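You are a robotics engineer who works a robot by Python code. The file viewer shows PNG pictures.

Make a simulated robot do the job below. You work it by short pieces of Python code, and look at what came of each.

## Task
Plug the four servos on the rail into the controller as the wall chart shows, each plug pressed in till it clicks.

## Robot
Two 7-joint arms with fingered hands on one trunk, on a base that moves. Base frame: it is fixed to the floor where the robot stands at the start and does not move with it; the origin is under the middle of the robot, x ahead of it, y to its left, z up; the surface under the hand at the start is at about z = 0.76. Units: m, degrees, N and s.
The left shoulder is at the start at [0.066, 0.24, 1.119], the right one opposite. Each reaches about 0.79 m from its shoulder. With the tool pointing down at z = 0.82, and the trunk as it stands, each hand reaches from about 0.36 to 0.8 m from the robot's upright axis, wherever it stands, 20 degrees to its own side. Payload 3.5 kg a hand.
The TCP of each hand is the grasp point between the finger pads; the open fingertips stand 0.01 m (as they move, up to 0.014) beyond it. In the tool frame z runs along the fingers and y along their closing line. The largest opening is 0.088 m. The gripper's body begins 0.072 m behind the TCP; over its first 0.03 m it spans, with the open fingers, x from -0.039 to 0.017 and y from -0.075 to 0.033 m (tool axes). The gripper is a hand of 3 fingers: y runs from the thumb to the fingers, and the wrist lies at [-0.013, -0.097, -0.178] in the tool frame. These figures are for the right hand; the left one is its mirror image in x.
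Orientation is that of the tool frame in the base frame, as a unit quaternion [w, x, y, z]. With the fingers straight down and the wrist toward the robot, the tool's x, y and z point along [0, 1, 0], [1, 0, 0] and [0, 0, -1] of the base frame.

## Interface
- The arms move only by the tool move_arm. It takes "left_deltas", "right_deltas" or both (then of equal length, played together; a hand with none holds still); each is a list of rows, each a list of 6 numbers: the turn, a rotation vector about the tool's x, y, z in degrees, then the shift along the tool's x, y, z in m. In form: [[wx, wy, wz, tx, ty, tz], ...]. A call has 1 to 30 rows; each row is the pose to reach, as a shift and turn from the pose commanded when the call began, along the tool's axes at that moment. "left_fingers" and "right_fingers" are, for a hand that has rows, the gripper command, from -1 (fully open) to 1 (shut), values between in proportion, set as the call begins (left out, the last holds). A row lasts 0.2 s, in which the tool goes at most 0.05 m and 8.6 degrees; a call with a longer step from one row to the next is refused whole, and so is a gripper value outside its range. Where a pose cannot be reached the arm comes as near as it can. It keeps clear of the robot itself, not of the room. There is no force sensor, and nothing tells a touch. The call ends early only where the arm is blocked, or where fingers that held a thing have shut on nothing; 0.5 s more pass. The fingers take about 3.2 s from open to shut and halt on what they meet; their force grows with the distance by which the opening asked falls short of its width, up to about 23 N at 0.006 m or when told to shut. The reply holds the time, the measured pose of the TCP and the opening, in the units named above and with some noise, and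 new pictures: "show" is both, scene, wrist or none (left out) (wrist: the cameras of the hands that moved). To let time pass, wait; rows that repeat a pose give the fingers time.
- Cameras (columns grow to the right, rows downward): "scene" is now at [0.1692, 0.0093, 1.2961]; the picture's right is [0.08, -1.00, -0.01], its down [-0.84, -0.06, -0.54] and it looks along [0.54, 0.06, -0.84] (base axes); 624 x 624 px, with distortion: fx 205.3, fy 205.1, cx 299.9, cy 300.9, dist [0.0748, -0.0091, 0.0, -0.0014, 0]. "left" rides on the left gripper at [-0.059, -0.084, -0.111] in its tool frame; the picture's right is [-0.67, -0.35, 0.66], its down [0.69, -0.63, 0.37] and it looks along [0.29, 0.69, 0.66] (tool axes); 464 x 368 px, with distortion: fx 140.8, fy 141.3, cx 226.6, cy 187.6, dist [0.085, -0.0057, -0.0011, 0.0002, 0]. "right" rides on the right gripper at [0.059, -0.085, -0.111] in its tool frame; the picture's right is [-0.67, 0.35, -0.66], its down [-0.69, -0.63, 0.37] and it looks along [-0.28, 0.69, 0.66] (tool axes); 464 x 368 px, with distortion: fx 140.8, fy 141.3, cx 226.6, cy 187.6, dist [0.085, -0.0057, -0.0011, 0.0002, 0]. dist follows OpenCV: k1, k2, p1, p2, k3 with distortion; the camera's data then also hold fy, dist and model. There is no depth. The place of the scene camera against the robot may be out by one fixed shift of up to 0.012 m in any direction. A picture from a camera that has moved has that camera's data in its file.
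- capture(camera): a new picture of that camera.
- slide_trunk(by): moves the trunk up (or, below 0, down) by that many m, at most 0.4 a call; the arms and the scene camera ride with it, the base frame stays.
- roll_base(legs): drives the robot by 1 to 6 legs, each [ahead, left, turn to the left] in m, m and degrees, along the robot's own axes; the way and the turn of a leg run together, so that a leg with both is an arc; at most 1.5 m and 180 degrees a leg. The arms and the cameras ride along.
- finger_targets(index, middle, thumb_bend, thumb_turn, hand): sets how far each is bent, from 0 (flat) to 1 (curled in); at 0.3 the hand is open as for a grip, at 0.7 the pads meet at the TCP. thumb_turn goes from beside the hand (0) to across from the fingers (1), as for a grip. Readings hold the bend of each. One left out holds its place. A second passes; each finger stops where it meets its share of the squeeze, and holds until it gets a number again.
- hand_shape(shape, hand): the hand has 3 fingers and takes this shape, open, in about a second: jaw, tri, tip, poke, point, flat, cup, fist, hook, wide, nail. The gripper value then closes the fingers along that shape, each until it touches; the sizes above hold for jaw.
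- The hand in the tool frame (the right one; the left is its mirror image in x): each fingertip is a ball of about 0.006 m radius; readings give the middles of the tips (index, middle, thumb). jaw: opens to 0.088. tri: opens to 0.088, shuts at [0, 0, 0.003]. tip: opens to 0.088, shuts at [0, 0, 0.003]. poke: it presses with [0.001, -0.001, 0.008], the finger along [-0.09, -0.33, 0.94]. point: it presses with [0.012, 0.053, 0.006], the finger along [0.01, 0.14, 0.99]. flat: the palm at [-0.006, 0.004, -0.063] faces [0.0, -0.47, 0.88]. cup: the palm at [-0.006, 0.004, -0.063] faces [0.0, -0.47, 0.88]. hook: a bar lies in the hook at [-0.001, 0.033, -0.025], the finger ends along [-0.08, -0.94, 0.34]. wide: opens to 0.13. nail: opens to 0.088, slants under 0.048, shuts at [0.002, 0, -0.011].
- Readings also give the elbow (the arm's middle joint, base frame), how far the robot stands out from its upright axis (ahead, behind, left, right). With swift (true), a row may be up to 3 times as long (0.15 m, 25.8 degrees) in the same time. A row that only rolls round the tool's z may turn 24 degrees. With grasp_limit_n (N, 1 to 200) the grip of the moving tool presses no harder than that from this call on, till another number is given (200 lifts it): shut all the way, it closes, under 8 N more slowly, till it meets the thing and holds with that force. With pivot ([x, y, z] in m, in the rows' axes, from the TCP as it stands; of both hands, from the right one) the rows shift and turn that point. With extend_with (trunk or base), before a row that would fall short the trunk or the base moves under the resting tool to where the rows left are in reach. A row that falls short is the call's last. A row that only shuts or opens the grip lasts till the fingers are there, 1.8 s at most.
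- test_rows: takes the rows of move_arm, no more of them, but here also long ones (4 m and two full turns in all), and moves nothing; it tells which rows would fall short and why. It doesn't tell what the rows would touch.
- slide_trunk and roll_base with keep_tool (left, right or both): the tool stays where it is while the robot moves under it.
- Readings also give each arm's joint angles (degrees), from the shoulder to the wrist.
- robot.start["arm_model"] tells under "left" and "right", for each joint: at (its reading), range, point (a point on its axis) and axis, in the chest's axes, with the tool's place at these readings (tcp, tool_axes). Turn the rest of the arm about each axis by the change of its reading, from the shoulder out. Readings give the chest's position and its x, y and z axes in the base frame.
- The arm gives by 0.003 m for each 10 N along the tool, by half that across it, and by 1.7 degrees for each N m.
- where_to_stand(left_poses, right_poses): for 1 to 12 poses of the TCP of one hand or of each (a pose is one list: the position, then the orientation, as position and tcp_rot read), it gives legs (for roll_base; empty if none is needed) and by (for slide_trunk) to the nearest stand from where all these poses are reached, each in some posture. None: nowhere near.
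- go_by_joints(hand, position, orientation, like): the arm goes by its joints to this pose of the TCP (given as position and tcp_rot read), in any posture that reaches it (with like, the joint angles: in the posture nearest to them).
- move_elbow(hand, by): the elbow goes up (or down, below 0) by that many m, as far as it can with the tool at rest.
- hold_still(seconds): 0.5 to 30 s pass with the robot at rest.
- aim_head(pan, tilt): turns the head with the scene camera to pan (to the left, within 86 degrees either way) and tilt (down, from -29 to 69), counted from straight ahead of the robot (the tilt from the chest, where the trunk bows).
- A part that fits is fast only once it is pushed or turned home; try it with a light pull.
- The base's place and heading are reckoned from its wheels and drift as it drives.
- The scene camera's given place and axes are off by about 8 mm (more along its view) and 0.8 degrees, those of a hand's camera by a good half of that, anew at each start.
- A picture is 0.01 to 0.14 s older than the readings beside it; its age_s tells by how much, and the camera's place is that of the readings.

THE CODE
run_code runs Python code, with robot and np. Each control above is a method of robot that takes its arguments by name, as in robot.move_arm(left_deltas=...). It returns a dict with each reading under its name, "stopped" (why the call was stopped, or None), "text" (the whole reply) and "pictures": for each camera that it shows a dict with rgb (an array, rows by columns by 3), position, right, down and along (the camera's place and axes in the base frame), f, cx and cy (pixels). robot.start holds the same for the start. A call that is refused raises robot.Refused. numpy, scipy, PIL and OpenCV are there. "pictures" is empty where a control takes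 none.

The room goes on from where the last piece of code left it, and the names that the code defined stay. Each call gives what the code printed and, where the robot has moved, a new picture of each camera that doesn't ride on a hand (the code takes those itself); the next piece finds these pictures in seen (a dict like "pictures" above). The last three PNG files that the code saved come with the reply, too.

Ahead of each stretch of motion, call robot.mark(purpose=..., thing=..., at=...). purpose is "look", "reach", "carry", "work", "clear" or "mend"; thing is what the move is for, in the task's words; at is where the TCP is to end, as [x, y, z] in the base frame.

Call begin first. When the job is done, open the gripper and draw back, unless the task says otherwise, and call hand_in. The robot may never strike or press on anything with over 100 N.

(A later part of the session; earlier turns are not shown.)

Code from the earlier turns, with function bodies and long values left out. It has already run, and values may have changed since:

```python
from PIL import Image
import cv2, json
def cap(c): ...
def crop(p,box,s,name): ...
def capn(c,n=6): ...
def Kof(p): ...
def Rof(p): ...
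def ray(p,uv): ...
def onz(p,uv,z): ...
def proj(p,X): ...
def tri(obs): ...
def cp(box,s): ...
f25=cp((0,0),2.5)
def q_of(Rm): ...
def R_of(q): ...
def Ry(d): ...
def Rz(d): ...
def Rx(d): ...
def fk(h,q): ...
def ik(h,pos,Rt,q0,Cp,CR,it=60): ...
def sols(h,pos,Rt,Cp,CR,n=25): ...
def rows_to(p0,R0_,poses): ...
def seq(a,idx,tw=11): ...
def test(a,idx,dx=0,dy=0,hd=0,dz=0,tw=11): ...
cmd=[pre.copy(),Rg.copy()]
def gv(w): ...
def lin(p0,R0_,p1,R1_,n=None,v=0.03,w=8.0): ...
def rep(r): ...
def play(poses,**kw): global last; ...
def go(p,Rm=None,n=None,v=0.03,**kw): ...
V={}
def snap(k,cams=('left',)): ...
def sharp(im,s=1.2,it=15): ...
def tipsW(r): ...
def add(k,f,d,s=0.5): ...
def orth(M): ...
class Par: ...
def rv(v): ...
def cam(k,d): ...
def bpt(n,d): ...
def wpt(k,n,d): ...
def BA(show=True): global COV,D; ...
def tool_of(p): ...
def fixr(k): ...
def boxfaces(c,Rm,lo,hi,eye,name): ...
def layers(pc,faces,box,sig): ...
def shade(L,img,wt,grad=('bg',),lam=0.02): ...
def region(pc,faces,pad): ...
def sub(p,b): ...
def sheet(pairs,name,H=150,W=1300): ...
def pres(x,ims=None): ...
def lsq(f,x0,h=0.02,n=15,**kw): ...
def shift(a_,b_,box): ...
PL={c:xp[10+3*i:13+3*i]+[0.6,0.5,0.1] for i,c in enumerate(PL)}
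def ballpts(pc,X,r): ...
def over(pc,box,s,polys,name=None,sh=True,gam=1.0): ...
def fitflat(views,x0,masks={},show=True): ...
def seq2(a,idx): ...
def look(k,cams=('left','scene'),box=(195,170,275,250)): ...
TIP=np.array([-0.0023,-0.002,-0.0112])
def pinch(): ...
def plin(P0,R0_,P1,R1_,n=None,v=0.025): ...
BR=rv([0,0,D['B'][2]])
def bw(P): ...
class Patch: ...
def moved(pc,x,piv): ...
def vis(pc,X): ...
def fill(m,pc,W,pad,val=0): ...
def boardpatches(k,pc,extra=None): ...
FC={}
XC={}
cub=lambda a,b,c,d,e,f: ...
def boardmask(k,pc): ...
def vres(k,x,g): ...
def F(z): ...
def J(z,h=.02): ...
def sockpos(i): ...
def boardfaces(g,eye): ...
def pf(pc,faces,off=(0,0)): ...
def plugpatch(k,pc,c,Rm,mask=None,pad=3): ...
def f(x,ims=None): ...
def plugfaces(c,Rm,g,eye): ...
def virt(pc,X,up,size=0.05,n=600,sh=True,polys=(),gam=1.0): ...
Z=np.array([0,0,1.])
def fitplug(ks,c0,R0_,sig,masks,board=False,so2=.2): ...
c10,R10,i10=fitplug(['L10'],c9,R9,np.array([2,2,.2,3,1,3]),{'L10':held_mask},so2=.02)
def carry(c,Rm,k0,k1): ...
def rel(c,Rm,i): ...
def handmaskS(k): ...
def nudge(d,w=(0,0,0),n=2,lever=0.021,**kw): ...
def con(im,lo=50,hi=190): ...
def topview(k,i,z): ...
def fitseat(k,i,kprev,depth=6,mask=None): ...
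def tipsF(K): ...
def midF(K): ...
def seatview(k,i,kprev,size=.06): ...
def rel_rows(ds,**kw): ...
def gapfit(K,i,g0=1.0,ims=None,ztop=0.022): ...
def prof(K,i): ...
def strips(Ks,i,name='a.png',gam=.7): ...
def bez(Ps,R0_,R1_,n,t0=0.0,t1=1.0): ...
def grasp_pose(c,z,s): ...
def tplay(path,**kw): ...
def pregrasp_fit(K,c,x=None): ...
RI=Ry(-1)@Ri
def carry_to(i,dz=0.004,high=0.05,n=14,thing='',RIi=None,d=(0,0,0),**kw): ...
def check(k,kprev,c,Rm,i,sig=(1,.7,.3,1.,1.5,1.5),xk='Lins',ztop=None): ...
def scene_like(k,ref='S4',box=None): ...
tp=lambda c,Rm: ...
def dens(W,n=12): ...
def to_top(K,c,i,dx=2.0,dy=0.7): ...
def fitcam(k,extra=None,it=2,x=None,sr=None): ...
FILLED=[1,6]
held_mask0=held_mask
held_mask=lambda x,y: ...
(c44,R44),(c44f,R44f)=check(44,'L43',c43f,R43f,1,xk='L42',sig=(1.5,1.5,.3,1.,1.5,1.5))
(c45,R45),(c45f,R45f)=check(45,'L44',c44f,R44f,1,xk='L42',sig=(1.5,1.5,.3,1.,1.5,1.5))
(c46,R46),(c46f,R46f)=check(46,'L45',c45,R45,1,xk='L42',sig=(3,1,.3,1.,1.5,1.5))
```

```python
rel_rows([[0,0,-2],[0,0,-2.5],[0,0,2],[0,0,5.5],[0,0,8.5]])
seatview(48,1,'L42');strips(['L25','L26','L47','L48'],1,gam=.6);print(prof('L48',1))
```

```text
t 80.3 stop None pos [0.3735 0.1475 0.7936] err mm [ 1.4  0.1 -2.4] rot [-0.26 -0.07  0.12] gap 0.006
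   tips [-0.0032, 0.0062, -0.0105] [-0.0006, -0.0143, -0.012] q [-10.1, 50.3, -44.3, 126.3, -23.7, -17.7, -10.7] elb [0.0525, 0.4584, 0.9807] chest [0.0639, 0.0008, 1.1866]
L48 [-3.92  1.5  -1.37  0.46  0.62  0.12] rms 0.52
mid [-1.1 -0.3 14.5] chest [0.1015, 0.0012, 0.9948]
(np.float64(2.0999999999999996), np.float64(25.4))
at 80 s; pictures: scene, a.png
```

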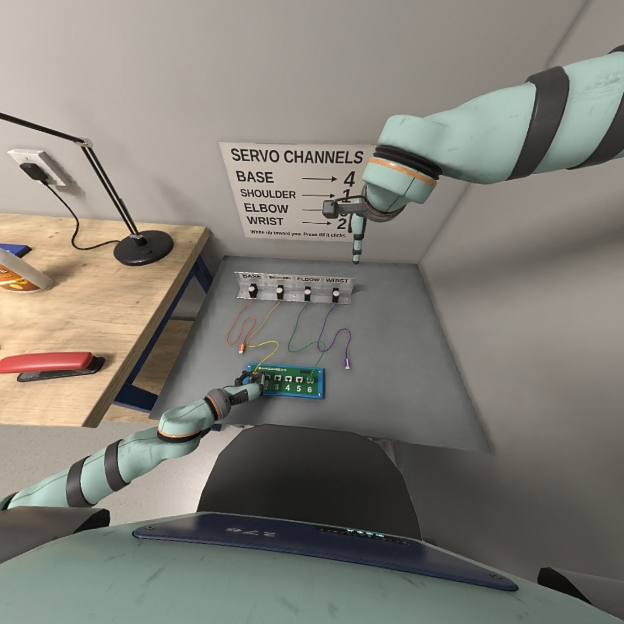

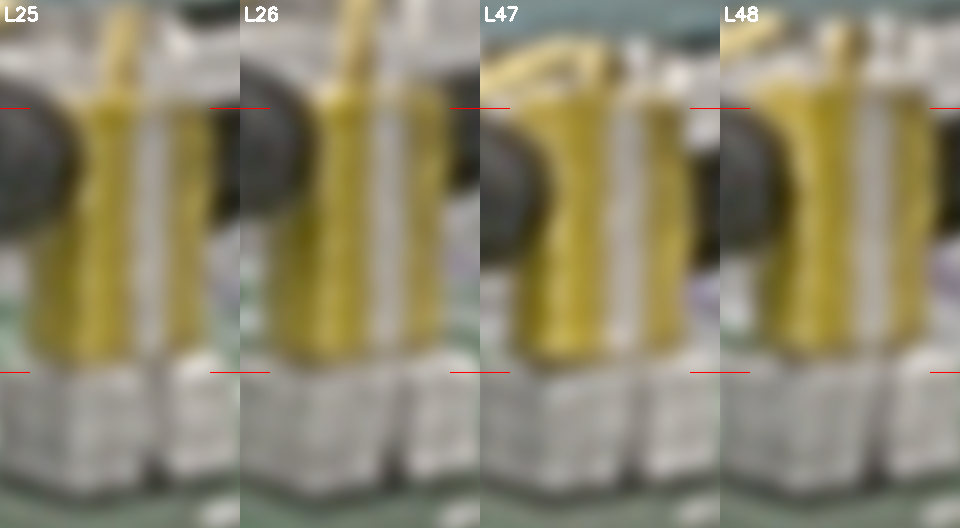

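```python
def thumbpos(K):
    im=V[K]['rgb'].astype(float);g=im[...,1]
    pc=FC[K];d=proj(pc,midF(K)+[0,0,.001])[0]-proj(pc,midF(K))[0]
    s=shift('L45',K,(214,226,246,243));return s@d/(d@d)
cz={13:804.2,14:803,15:798,16:794.5,17:790.5,18:786,19:781.5,20:789.8,21:793.8,25:796.8,26:800.8,31:807,32:802.8,33:796.3,34:790.3,37:797.1,38:800.7,41:796,42:801.5,43:812.5,44:804.9,45:803.5,46:797,47:787.5,48:796}
for k in(33,34,37,38): fitcam('L%d'%k,x=XC['L39'][1])
for k in cz:
    K='L%d'%k;r=V[K]['r']
    try: tp_=round(thumbpos(K),2)
    except Exception as e: tp_=None
    print(k,'thumb',tp_,'camlag %.1f'%(r['left_position'][2]*1000-cz[k]),'vislag %.1f'%(midF(K)[2]*1000-cz[k]-2.3),'chest',r['chest axes'][2][0])
```

```text
L33 [-0.04  0.61 -1.92  0.44  1.05  1.33] rms 0.66
L34 [-1.48  0.57 -2.31  0.5   0.93  1.39] rms 0.75
L37 [-0.26  0.47 -2.17  0.41  1.01  1.36] rms 0.66
L38 [-0.94 -0.79 -2.87  0.48  1.07  1.28] rms 0.68
13 thumb -0.68 camlag 1.1 vislag 0.1 chest 0.1006
14 thumb -0.58 camlag 1.2 vislag -0.3 chest 0.1005
15 thumb -0.35 camlag 2.7 vislag 1.0 chest 0.1002
16 thumb 0.11 camlag 4.2 vislag 1.9 chest 0.1001
17 thumb 0.14 camlag 5.2 vislag 3.9 chest 0.0999
18 thumb 1.42 camlag 4.1 vislag 4.2 chest 0.0993
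19 thumb 3.2 camlag 7.0 vislag 6.5 chest 0.0987
20 thumb 1.83 camlag 0.5 vislag -0.3 chest 0.1001
21 thumb 0.62 camlag 0.8 vislag 0.3 chest 0.1003
25 thumb -0.85 camlag 1.6 vislag 0.1 chest 0.1005
26 thumb -1.75 camlag -0.2 vislag -1.4 chest 0.1012
31 thumb -0.57 camlag 1.8 vislag -0.7 chest 0.101
32 thumb -0.69 camlag 0.9 vislag -0.4 chest 0.1009
33 thumb -0.87 camlag 2.7 vislag 0.9 chest 0.1006
34 thumb 0.17 camlag 4.4 vislag 2.2 chest 0.1004
37 thumb -1.5 camlag 1.8 vislag -0.3 chest 0.101
38 thumb -2.05 camlag 0.2 vislag -2.5 chest 0.1015
41 thumb -0.36 camlag 1.8 vislag 0.3 chest 0.1006
42 thumb -1.19 camlag 0.2 vislag -0.7 chest 0.101
43 thumb -0.32 camlag 0.9 vislag -0.3 chest 0.1008
44 thumb -0.33 camlag 2.3 vislag 0.4 chest 0.1008
45 thumb -0.0 camlag 0.7 vislag -0.2 chest 0.1008
46 thumb 1.32 camlag 2.3 vislag 2.4 chest 0.1005
47 thumb 1.37 camlag 4.7 vislag 5.1 chest 0.0999
48 thumb -0.23 camlag 0.3 vislag -0.7 chest 0.1015
at 80 s; pictures: none, as the robot has not moved
```

```python
for k in(35,36): fitcam('L%d'%k,x=XC['L39'][1])
strips(['L34','L35','L36','L37','L38','L39'],6,gam=.55)
def rect(K,i,xoff,n=14,yr=(-12,12),zr=(-13,28),gam=.6):
    pc=FC[K];ys=np.arange(yr[1],yr[0],-1/n);zs=np.arange(zr[1],zr[0],-1/n);Y,Zz=np.meshgrid(ys,zs)
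    P=sockpos(i)+np.stack([np.full_like(Y,xoff),Y,Zz],-1).reshape(-1,3)@BR.T/1000;uv=proj(pc,P).reshape(Y.shape+(2,)).astype(np.float32)
    im=cv2.remap(sharp(pc['rgb'],1.08,20),uv[...,0],uv[...,1],cv2.INTER_LANCZOS4);im=((im/255.)**gam*255).astype(np.uint8)
    for z in(-8.5,0,22): y=int((zr[1]-z)*n);im[y,:20]=im[y,-20:]=(255,0,0)
    cv2.putText(im,K,(4,20),0,.6,(255,255,255),2);return im
Image.fromarray(np.hstack([rect(K,i,-5,n=10) for K,i in(('L45',1),('L47',1),('L48',1),('L32',6),('L34',6),('L38',6))])).save('b.png')
```

```text
L35 [ 0.98 -0.48 -1.64  0.56  1.08  1.2 ] rms 0.65
L36 [-1.1   0.02 -0.84  0.46  0.98  1.16] rms 0.66
at 80 s; pictures: a.png, b.png
```

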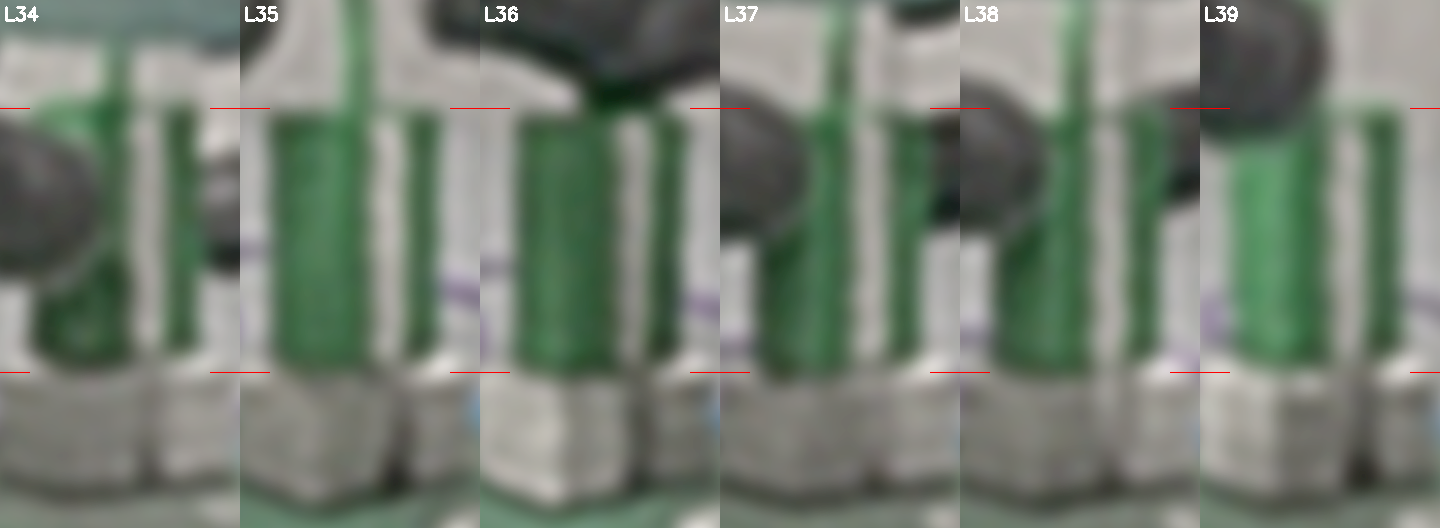

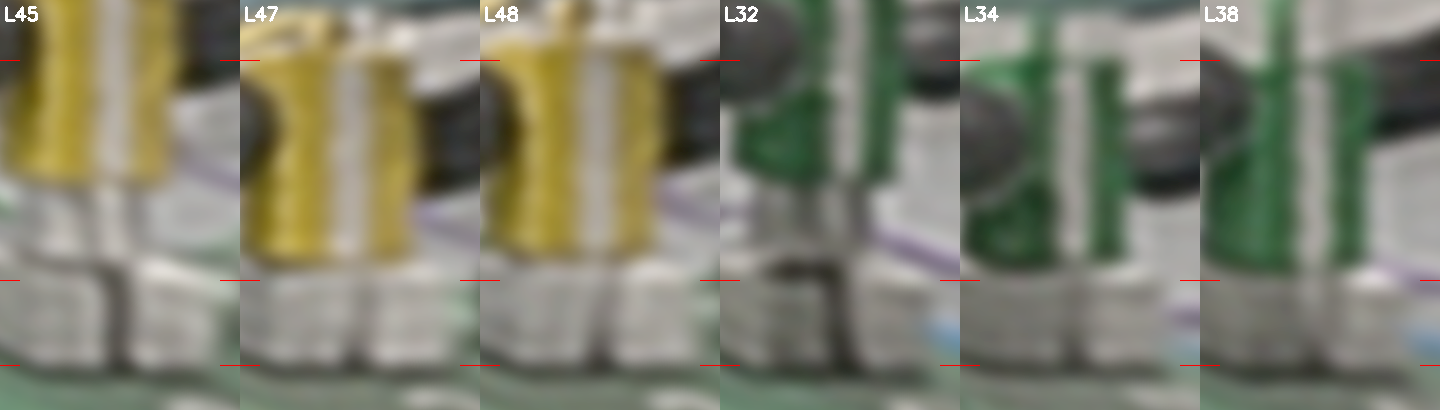

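```python
rel_rows([[0,0,1.7]])
seatview(49,1,'L42');strips(['L47','L48','L49'],1,gam=.6);print(prof('L49',1))
def loads(K):
    r=V[K]['r'];print(K,'thumb %.2f'%thumbpos(K),'camlag %.1f'%((r['left_position'][2]-cmd[0][2])*1000),'vislag %.1f'%((midF(K)[2]-cmd[0][2])*1000-2.3),'chest',r['chest axes'][2][0])
loads('L49')
```

```text
t 81.0 stop None pos [0.3732 0.1483 0.7964] err mm [ 1.1  0.9 -1.3] rot [-0.26 -0.17  0.12] gap 0.006
   tips [-0.0032, 0.0062, -0.0105] [-0.0023, -0.0132, -0.0124] q [-10.0, 50.4, -44.2, 126.6, -23.6, -17.9, -10.7] elb [0.0519, 0.4603, 0.9828] chest [0.0638, 0.0008, 1.1868]
L49 [-3.47 -0.36 -0.9   0.52  0.58  0.12] rms 0.52
mid [-1.4  0.  16.5] chest [0.1012, 0.0012, 0.9949]
(np.float64(3.8000000000000007), np.float64(27.9))
L49 thumb -0.31 camlag 0.3 vislag -0.3 chest 0.1012
at 81 s; pictures: scene, a.png
```

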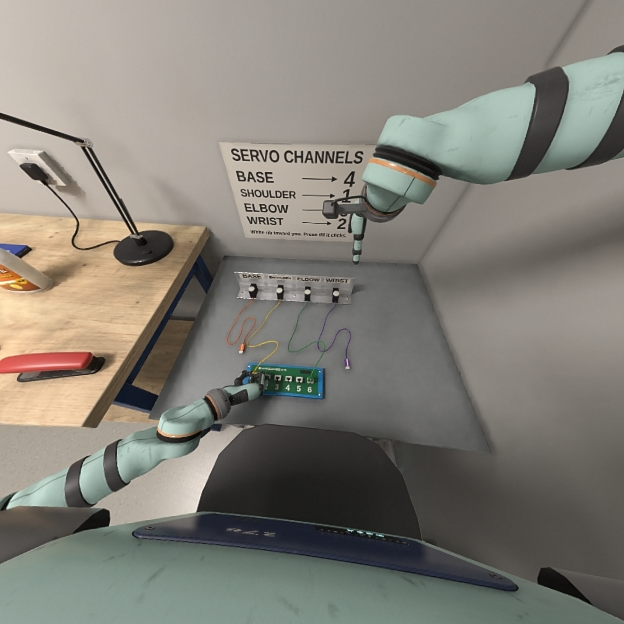

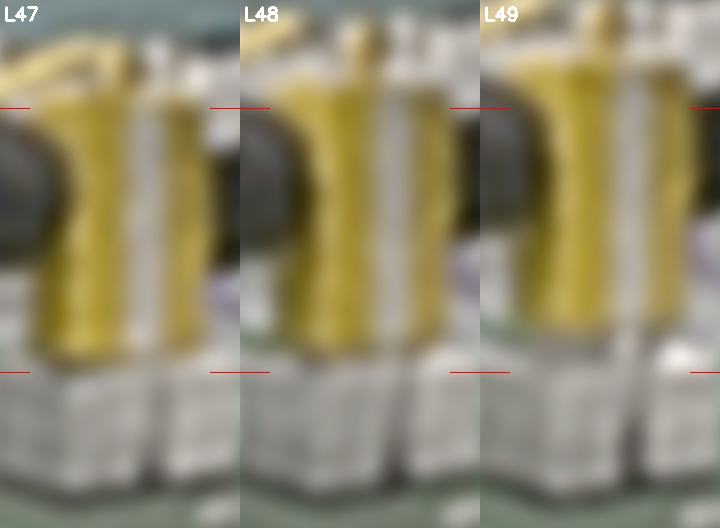

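```python
rel_rows([[0,0,-1.5],[0,0,-1.5],[0,0,3],[0,0.3,10],[0,0.6,15.5]],left_fingers=gv(0.018),grasp_limit_n=200)
seatview(50,1,'L43');Image.open('a.png').save('b.png')
m=(midF('L50')-sockpos(1))*1000;dx,dy=np.clip([-0.5-m[0],0.2-m[1]],-2,2);dz=18.5-m[2];print(dx,dy,dz)
rel_rows([[dx,dy,0],[dx,dy,-.3],[dx,dy,-1]]+[[dx,dy,z] for z in np.linspace(-3.5,dz,5)],left_fingers=gv(0.001))
seatview(51,1,'L43');loads('L51');strips(['L24','L50','L51',('L36',6)],1,gam=.6)
```

```text
t 82.5 stop None pos [0.3718 0.1484 0.813 ] err mm [-0.3  0.4 -0.2] rot [-0.26  0.08  0.11] gap 0.019
   tips [-0.0015, 0.015, -0.0097] [-0.0007, -0.0177, -0.0108] q [-9.3, 52.8, -44.6, 130.2, -20.7, -21.2, -10.0] elb [0.057, 0.4661, 0.9872] chest [0.0626, 0.0016, 1.1863]
L50 [-2.72 -0.21 -1.35  0.63  0.53  0.07] rms 0.5
mid [-0.7 -1.2 32.6] chest [0.1009, 0.0007, 0.9949]
0.2083175437522793 1.3760085317905066 -14.141098702280715
t 84.8 stop None pos [0.3725 0.1453 0.8065] err mm [ 0.1 -4.1  7.5] rot [-0.2  -0.07  0.02] gap 0.0
   tips [-0.0039, 0.0001, -0.012] [-0.0004, -0.0031, -0.014] q [-9.1, 52.0, -44.7, 128.5, -21.5, -19.7, -10.3] elb [0.0565, 0.4611, 0.9863] chest [0.0621, -0.0002, 1.1863]
L51 [-2.38  0.03 -2.21  0.45  0.49  0.08] rms 0.52
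mid [ 0.3 -2.6 26.1] chest [0.0997, -0.0008, 0.995]
L51 thumb 0.41 camlag 9.7 vislag 7.9 chest 0.0997
at 85 s; pictures: scene, b.png, a.png
```

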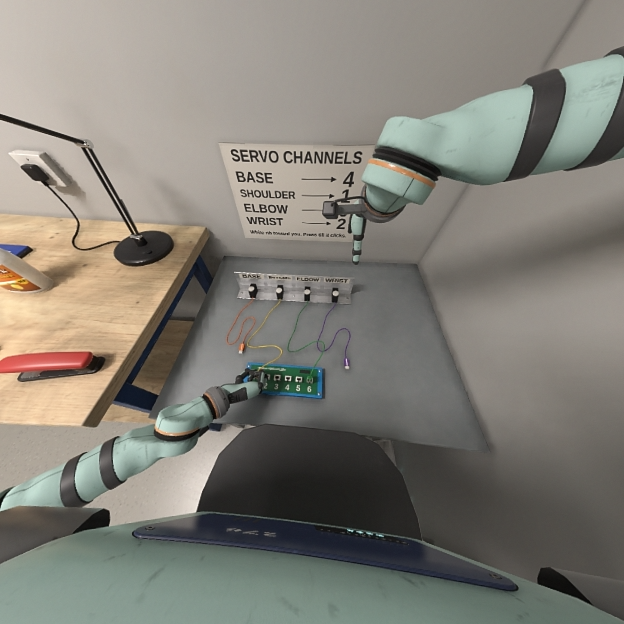

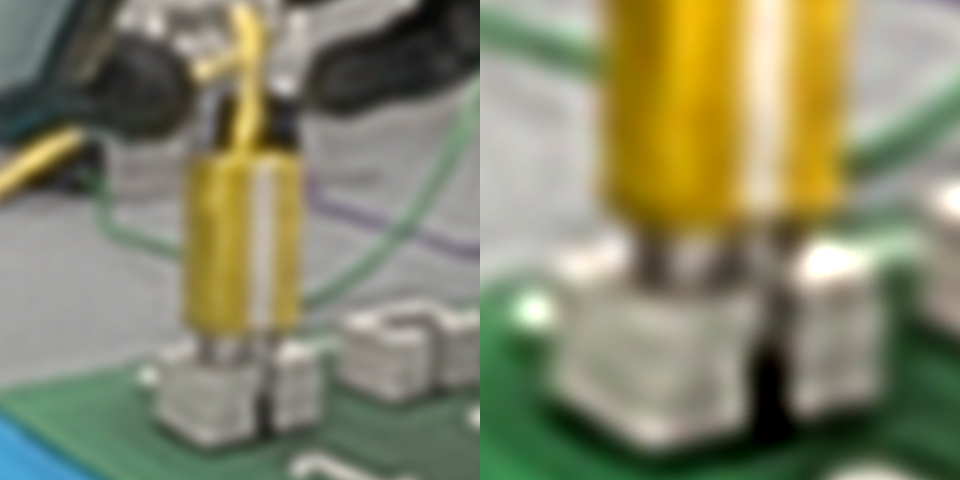

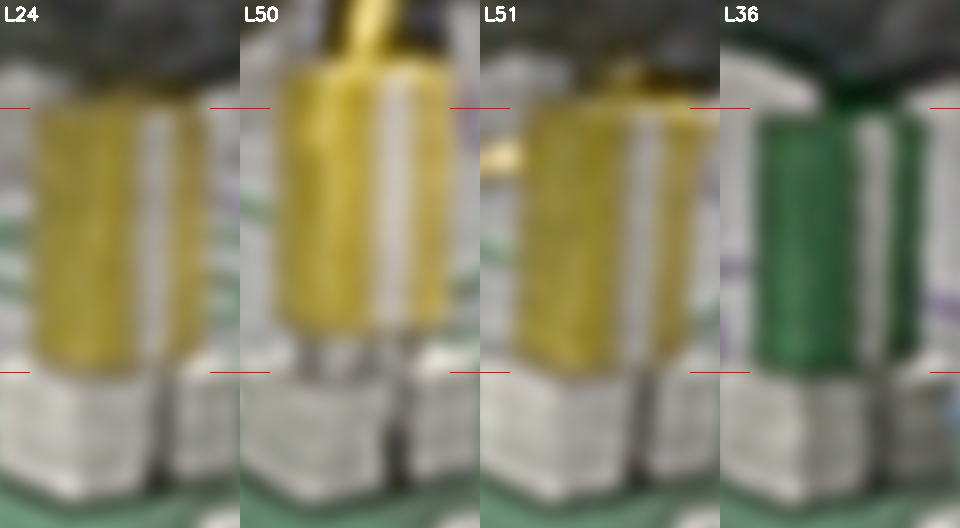

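```python
rel_rows([[0,-1,6],[0,-1.5,9.5],[0,-1.2,10],[0,-1,9],[0,-1,3],[0,-1,-2.5]],left_fingers=gv(0.019))
seatview(52,1,'L40');loads('L52')
rel_rows([[0,0,0]],left_fingers=1.0,grasp_limit_n=10)
seatview(53,1,'L40');loads('L53')
rel_rows([[0,0,2],[0,0,3.8]])
seatview(54,1,'L40');loads('L54')
strips(['L25','L26','L52','L53','L54'],1,gam=.6);print([prof('L%d'%k,1)[0] for k in(52,53,54)])
```

```text
t 86.3 stop None pos [0.3732 0.1489 0.7975] err mm [0.8 0.5 1. ] rot [ 0.05 -0.07  0.03] gap 0.0201
   tips [-0.0029, 0.0156, -0.0103] [-0.0019, -0.0161, -0.0101] q [-10.0, 50.8, -44.3, 126.8, -23.1, -18.1, -10.9] elb [0.0514, 0.4587, 0.9824] chest [0.0637, 0.0011, 1.1858]
L52 [-2.64  1.7  -0.86  0.46  0.54  0.13] rms 0.56
mid [-1.1  0.2 16.6] chest [0.1007, 0.0006, 0.9949]
L52 thumb -0.02 camlag 1.4 vislag 0.9 chest 0.1007
t 87.9 stop None pos [0.3736 0.1488 0.7971] err mm [1.2 0.4 0.6] rot [ 0.05 -0.07  0.03] gap 0.006
   tips [-0.0024, 0.006, -0.0103] [-0.0021, -0.0143, -0.0122] q [-9.9, 50.8, -44.4, 126.7, -23.0, -18.2, -10.9] elb [0.0514, 0.4587, 0.9824] chest [0.0639, 0.0013, 1.1858]
L53 [-3.    1.72 -0.76  0.46  0.59  0.14] rms 0.56
mid [-1.2  0.2 16.3] chest [0.1009, 0.0008, 0.9949]
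L53 thumb -0.53 camlag 1.0 vislag 0.6 chest 0.1009
t 88.7 stop None pos [0.3721 0.1476 0.7988] err mm [-0.3 -0.8 -1.5] rot [ 0.05 -0.01  0.03] gap 0.0055
   tips [-0.0024, 0.006, -0.0103] [-0.0025, -0.0144, -0.0104] q [-9.8, 51.1, -44.4, 127.2, -22.7, -18.6, -10.8] elb [0.054, 0.4647, 0.9849] chest [0.0633, 0.0012, 1.1864]
L54 [-3.79  0.77 -0.62  0.47  0.61  0.13] rms 0.51
mid [-0.8  0.4 18.3] chest [0.1014, 0.0011, 0.9948]
L54 thumb -1.39 camlag -0.9 vislag -1.2 chest 0.1014
[np.float64(1.0999999999999996), np.float64(1.3000000000000007), np.float64(1.4000000000000004)]
at 89 s; pictures: scene, a.png
```

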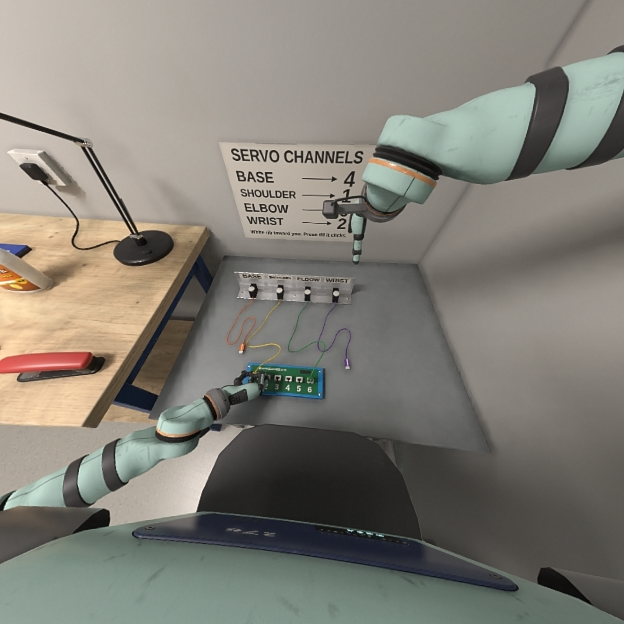

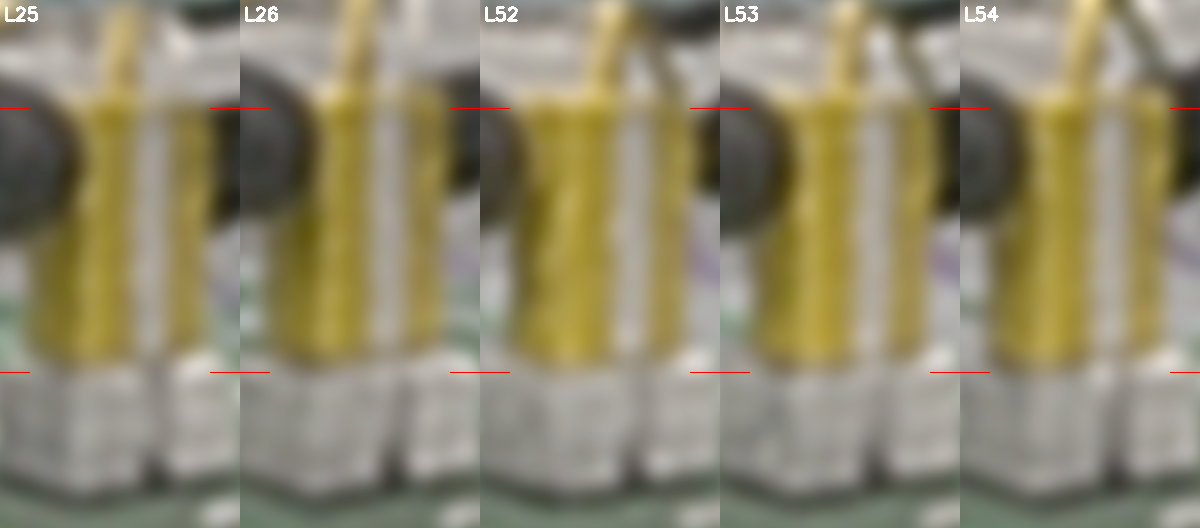

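```python
p0=cmd[0].copy()
robot.mark(purpose="clear",thing="SHOULDER plug in channel 1",at=[float(x) for x in p0+[-0.018,0.0,0.004]])
tplay([(p0+np.array(d)/1000,cmd[1]) for d in([0,0,-3.3],[0,0,-3.3],[-4,0,-2.5],[-11,0,0],[-18,0,4])],left_fingers=gv(0.021),grasp_limit_n=200)
seatview(55,1,'L40');strips(['L27','L54','L55'],1,gam=.6);print(prof('L55',1))
for k,uv in(('S0',(85,386)),('S1',(116,392)),('S2',(101,426))): print([onz(cam(k,D),uv,z).round(3) for z in(.86,.9)])
print(tri([(cam('S0',D),(67,384)),(cam('S1',D),(103,390)),(cam('S2',D),(84,426))]))
print(tri([(cam('S0',D),(199,186)),(cam('L0',D),f25(516,380))]))
Image.fromarray(np.hstack([over(V[k],(0,300,200,460),3,[],sh=False) for k in('S2','S55')])).save('b.png')
crop(V['S55'],(220,290,365,400),7,'c.png')
```

```text
t 90.2 stop None pos [0.3549 0.1477 0.8042] err mm [ 0.5 -0.7 -0.1] rot [ 0.05 -0.01  0.03] gap 0.0217
   tips [-0.0023, 0.0167, -0.0104] [-0.0015, -0.0168, -0.0111] q [-13.5, 51.3, -43.8, 129.8, -24.5, -18.8, -11.4] elb [0.0345, 0.463, 0.9882] chest [0.0623, 0.0008, 1.1867]
L55 [-3.6   0.28 -1.04  0.48  0.58  0.23] rms 0.48
mid [-19.1  -1.   24.2] chest [0.1008, 0.0006, 0.9949]
(np.float64(1.3000000000000007), np.float64(25.1))
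[array([0.225, 0.435, 0.86 ]), array([0.22 , 0.396, 0.9  ])]
[array([0.227, 0.437, 0.86 ]), array([0.22 , 0.403, 0.9  ])]
[array([0.224, 0.425, 0.86 ]), array([0.221, 0.392, 0.9  ])]
(array([0.2198, 0.4134, 0.9145]), [np.float64(0.0006), np.float64(0.0033), np.float64(0.0027)])
(array([0.8983, 0.4391, 0.88  ]), [np.float64(0.0005), np.float64(0.0005)])
at 90 s; pictures: scene, a.png, b.png, c.png
```

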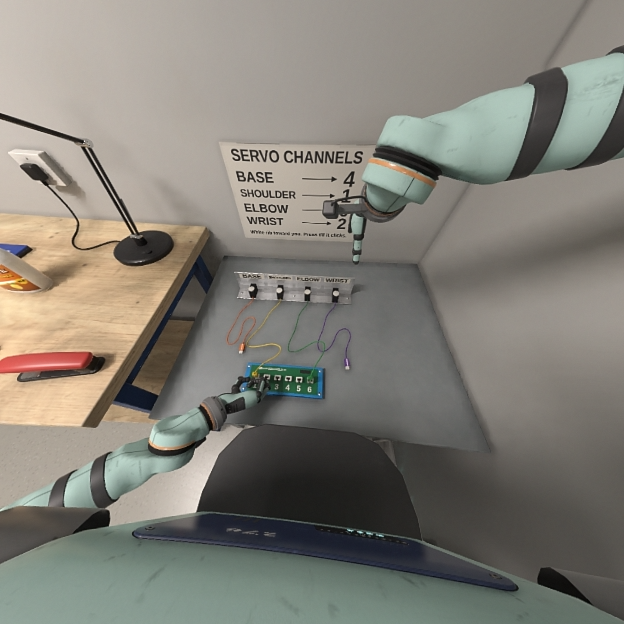

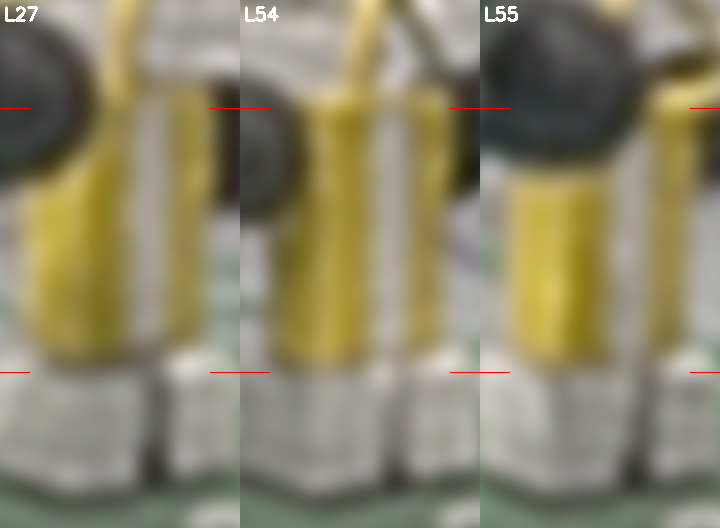

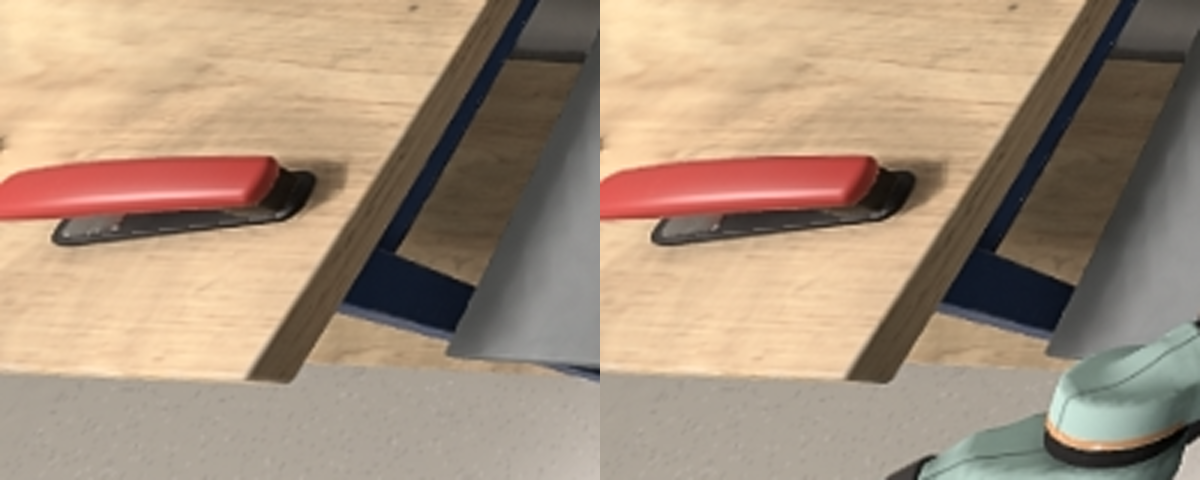

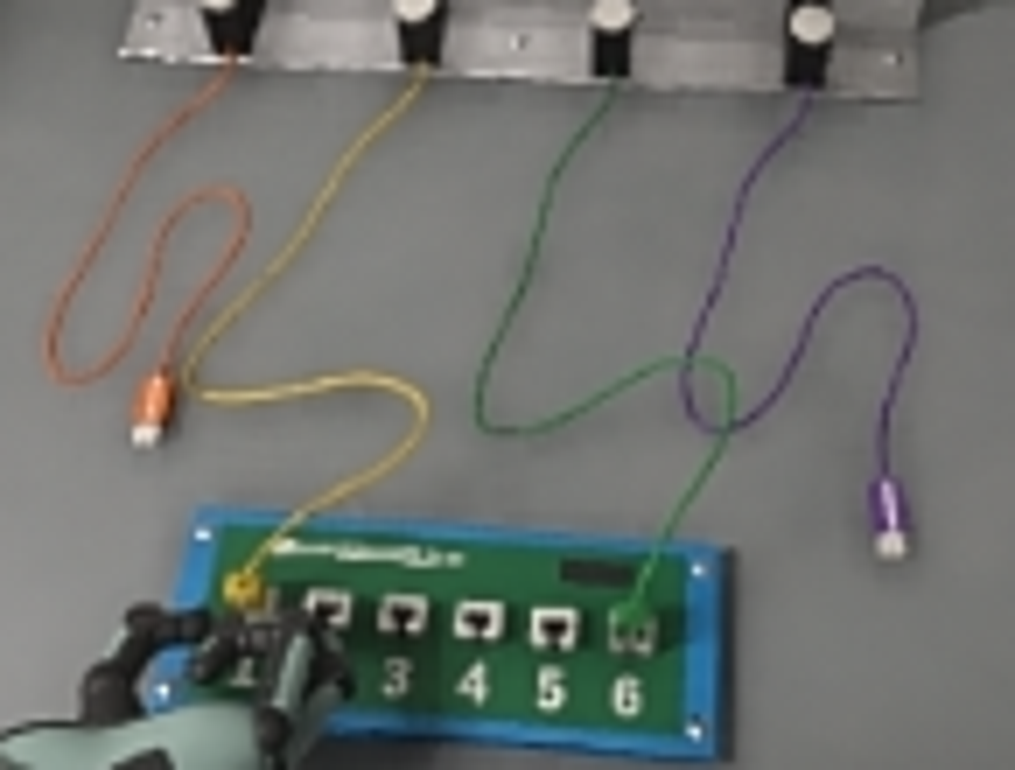

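```python
held_mask=held_mask0
PL['org']=np.array([436.0,218.5,2.4])
pg,Rm=grasp_pose('org',0.7647,0.0115);p,_=grasp_pose('org',0.780,0.0115)
robot.mark(purpose="reach",thing="BASE servo's plug",at=[float(x) for x in pg])
P0=pinch();P1=p+Rm@TIP
path=bez([P0,P0+[-0.008,0,0.075],P1+[-0.01,0.0,0.095],P1],cmd[1],Rm,14,0.06,0.93)
q=np.array(last['left_joint angles']);Cp=np.array(last['chest position']);CR=np.array(last['chest axes']).T
for p_,R_ in path[1::2]:
    q,e,P=ik('left',p_,R_,q,Cp,CR);print((p_+R_@TIP).round(3),P[3].round(3))
tplay(path,left_fingers=gv(0.019))
look(56,('left','scene'));Image.open('a.png').save('b.png')
co,Ro,d=pregrasp_fit('L56','org',XC['L28'][1]*.5+XC['L9'][1]*.5)
```

```text
[0.346 0.154 0.835] [0.088 0.494 1.02 ]
[0.359 0.164 0.852] [0.157 0.515 1.07 ]
[0.378 0.178 0.858] [0.212 0.517 1.124]
[0.399 0.193 0.855] [0.256 0.504 1.161]
[0.421 0.207 0.84 ] [0.283 0.486 1.149]
[0.437 0.217 0.816] [0.312 0.456 1.121]
[0.447 0.221 0.78 ] [0.33  0.425 1.088]
t 93.4 stop None pos [0.4432 0.2184 0.7681] err mm [-0.1  0.  -1.4] rot [-0.04 -0.06 -0.09] gap 0.0181
   tips [-0.002, 0.0147, -0.01] [-0.0018, -0.0158, -0.0121] q [53.1, 53.4, -76.0, 73.7, 149.6, -78.5, -45.2] elb [0.3167, 0.4294, 1.0693] chest [0.0643, 0.0008, 1.1864]
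tipsW [0.4478 0.2031 0.7788] [0.447  0.2336 0.7804] cam-tool err [ 0.3 -0.9 -0.4]
L56 [-2.15 -0.48 -1.54 -0.43  0.27  0.33] rms 0.38
['L56'] [-1.2  -0.05  0.   -0.    0.    0.78  0.   -0.  ] [0.07 0.09 0.02 0.05 0.05 0.37]
plug [0.4348 0.2184 0.764 ] move by [  3.6976  -1.591  -13.0851] rot [2.5529 0.0446 1.1896]
at 93 s; pictures: scene, b.png, a.png
```

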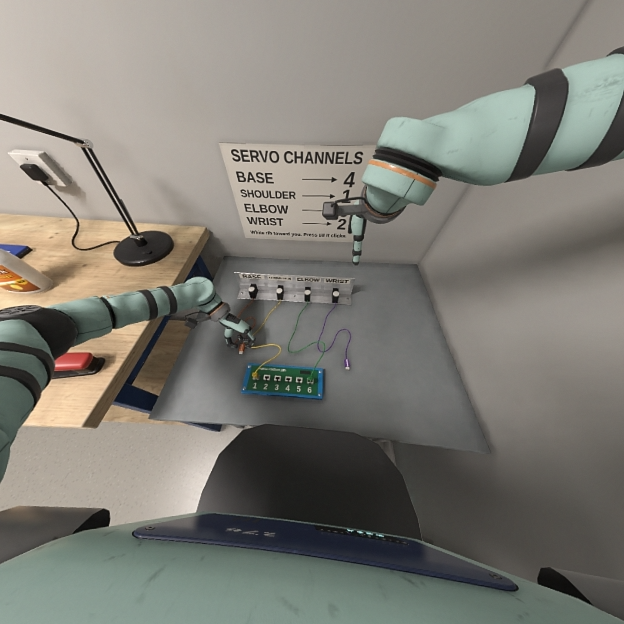

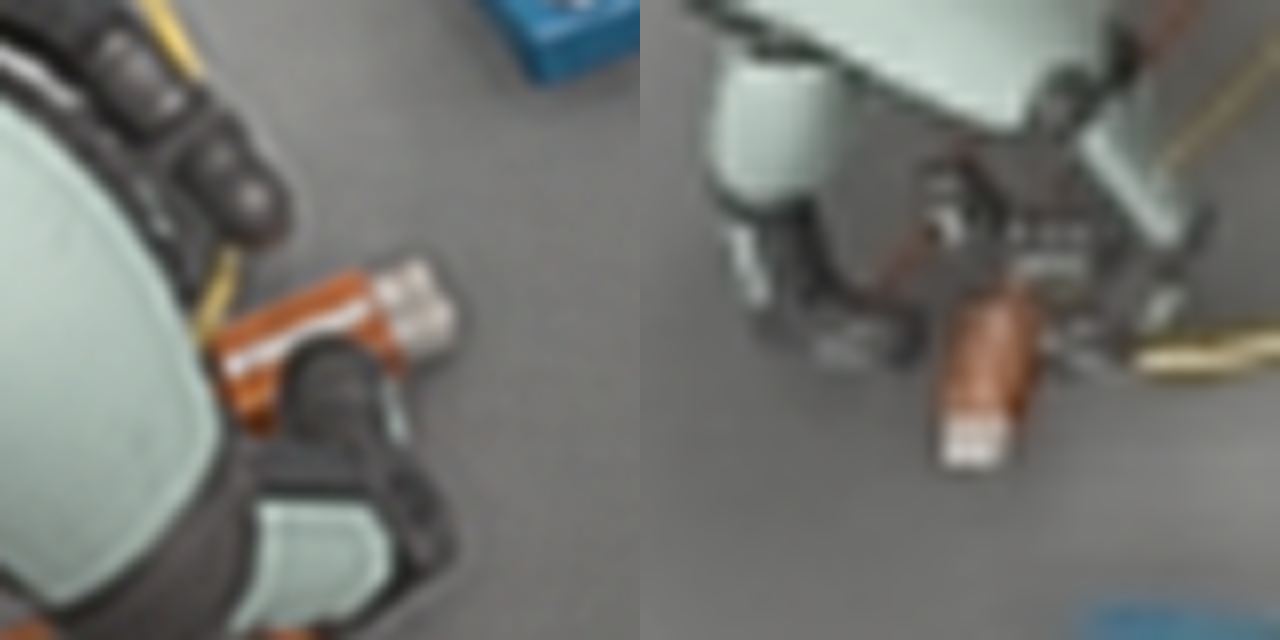

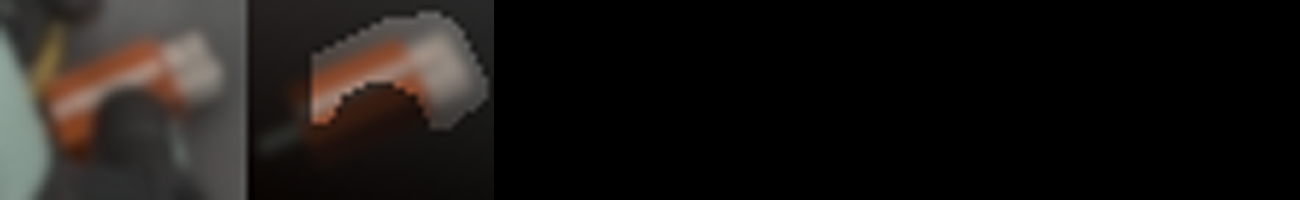

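```python
for uv in((205,330),(222,290),(235,255),(200,80)): print((Ro.T@(onz(FC['L56'],cp((195,170),8)(*uv),0.7612)-co)*1000).round(1))
rel_rows([[0,0,-4],[0,0,-9],[0,0,-13],[0,0,-15.3]])
rel_rows([[0,-0.8,0]],left_fingers=1.0,grasp_limit_n=9)
look(57,('left','scene'));Image.open('a.png').save('b.png')
def gripfit(K,ds,xk):
    V[K]['filled']=list(FILLED);fitcam(K,x=XC[xk][1],it=1)
    c0,R0_=carry(c10+R10@[ds/1000,0,0],R10,'L10',K)
    c1,R1_,ims=fitplug([K],c0,R0_,np.array([2,2,.02,2,2,2]),{K:held_mask},so2=.02);print(c1,'thumb',shift('L10',K,(224,226,252,243)))
    box=(205,175,265,245);out=[]
    for k in('L10',K):
        im=over(V[k],box,7,[],gam=.5)
        for (u,v,r_) in((227.2,197.5,5),(234.6,214.2,6)): cv2.circle(im,(int((u+.5-box[0])*7),int((v+.5-box[1])*7)),int(r_*7),(255,0,0),1)
        out.append(im)
    Image.fromarray(np.hstack(out)).save('a.png');return c1,R1_
c57,R57=gripfit('L57',3.7,'L56')
```

```text
[ 22.  -12.4  -2.8]
[ 17.8 -17.7  -2.8]
[ 14.1 -22.7  -2.8]
[  7.6 -61.4  -2.8]
t 94.6 stop None pos [0.4441 0.2175 0.7564] err mm [ 0.8 -0.9  2.2] rot [-0.01 -0.31  0.02] gap 0.0191
   tips [-0.0019, 0.0148, -0.0108] [-0.0018, -0.0158, -0.0121] q [50.5, 51.2, -72.5, 70.9, 147.2, -80.3, -45.0] elb [0.315, 0.4274, 1.0577] chest [0.0639, 0.001, 1.1862]
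t 95.9 stop None pos [0.4448 0.2162 0.7561] err mm [ 1.5 -1.4  1.9] rot [-0.01 -0.31  0.02] gap 0.0094
   tips [-0.0028, 0.0102, -0.0114] [-0.0029, -0.0125, -0.0122] q [50.5, 51.1, -72.5, 70.8, 147.1, -80.2, -45.0] elb [0.3139, 0.4248, 1.0616] chest [0.0639, 0.001, 1.1861]
tipsW [0.4494 0.2077 0.7677] [0.4482 0.2304 0.7684] cam-tool err [2.2 0.1 2.2]
L57 [-2.67 -1.2  -1.72 -0.4   0.23  0.31] rms 0.37
['L57'] [-0.9  -1.13  0.   -1.03 -0.32  0.86 -0.   -0.  ] [0.07 0.07 0.01 0.73 0.69 0.5 ]
[0.4353 0.2183 0.7643] thumb [ 0.0385 -1.124 ]
at 96 s; pictures: scene, b.png, a.png
```

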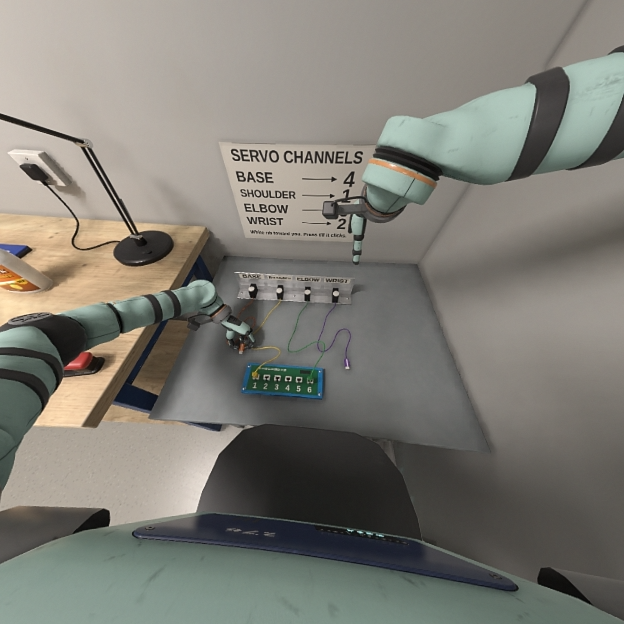

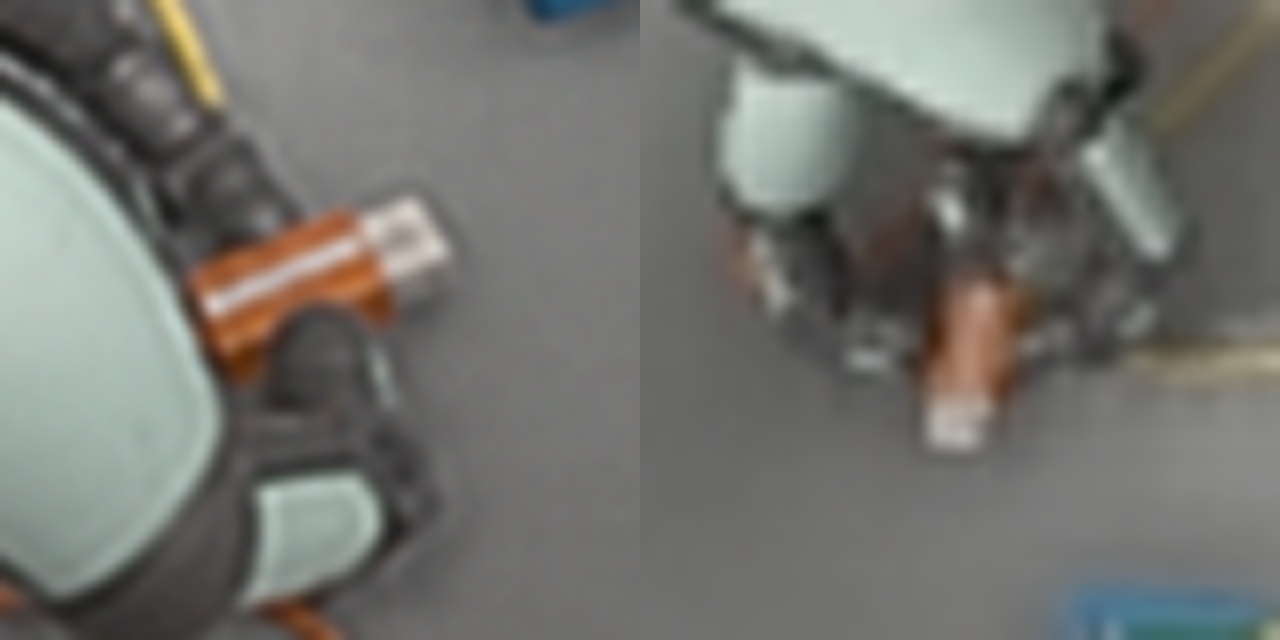

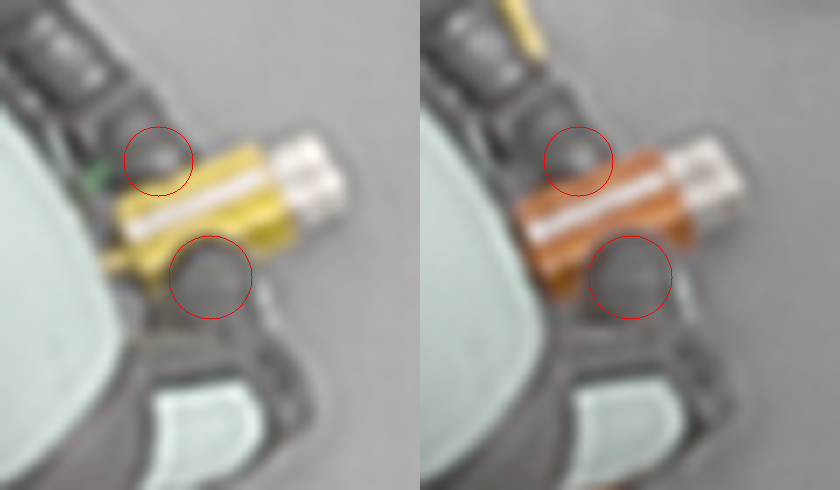

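```python
RI2=rv(np.radians([-0.8,0.7,0]))@RI
carry_to(4,dz=0.0035-0.0028,high=0.085,thing="BASE plug to channel 4",RIi=RI2,d=(-1.3,1.6,0))
XC['Lmid']=(None,(XC['L32'][1]*.6+XC['L45'][1]*.4),None)
(c58,R58),(c58f,R58f)=check(58,'L57',c57,R57,4,xk='Lmid')
crop(sharp(V['L58']['rgb']),(150,100,464,368),3,'b.png')
```

```text
t 99.6 stop None pos [0.3693 0.0601 0.8028] err mm [-0.6 -0.2 -0.8] rot [-0.09  0.3   0.16] gap 0.0077
   tips [-0.0027, 0.0093, -0.0097] [-0.0026, -0.0118, -0.0114] q [3.8, 41.7, -62.2, 126.1, -26.1, -38.4, -0.8] elb [0.1116, 0.4209, 0.9405] chest [0.0634, 0.001, 1.1866]
L58 [-1.1  -0.02 -1.11  0.43  1.    0.87] rms 0.63
rigid tip-socket mm [-1.13 -1.12  3.78] top [-0.86 -0.78 33.88] tilt [-0.7  0.5 -2. ]
['L58'] [ 0.1   1.04 -0.1   1.82 -0.51  1.   -0.    0.  ] [0.08 0.11 0.14 0.46 0.61 0.46]
tip-socket mm [-0.93 -0.22  3.87] top [-0.91  0.65 33.96] tilt [-1.7  0.  -0.2]
S58 shift [ 0.1    -0.1733] unexpl [-0.0589  0.0422]
at 100 s; pictures: scene, a.png, b.png
```

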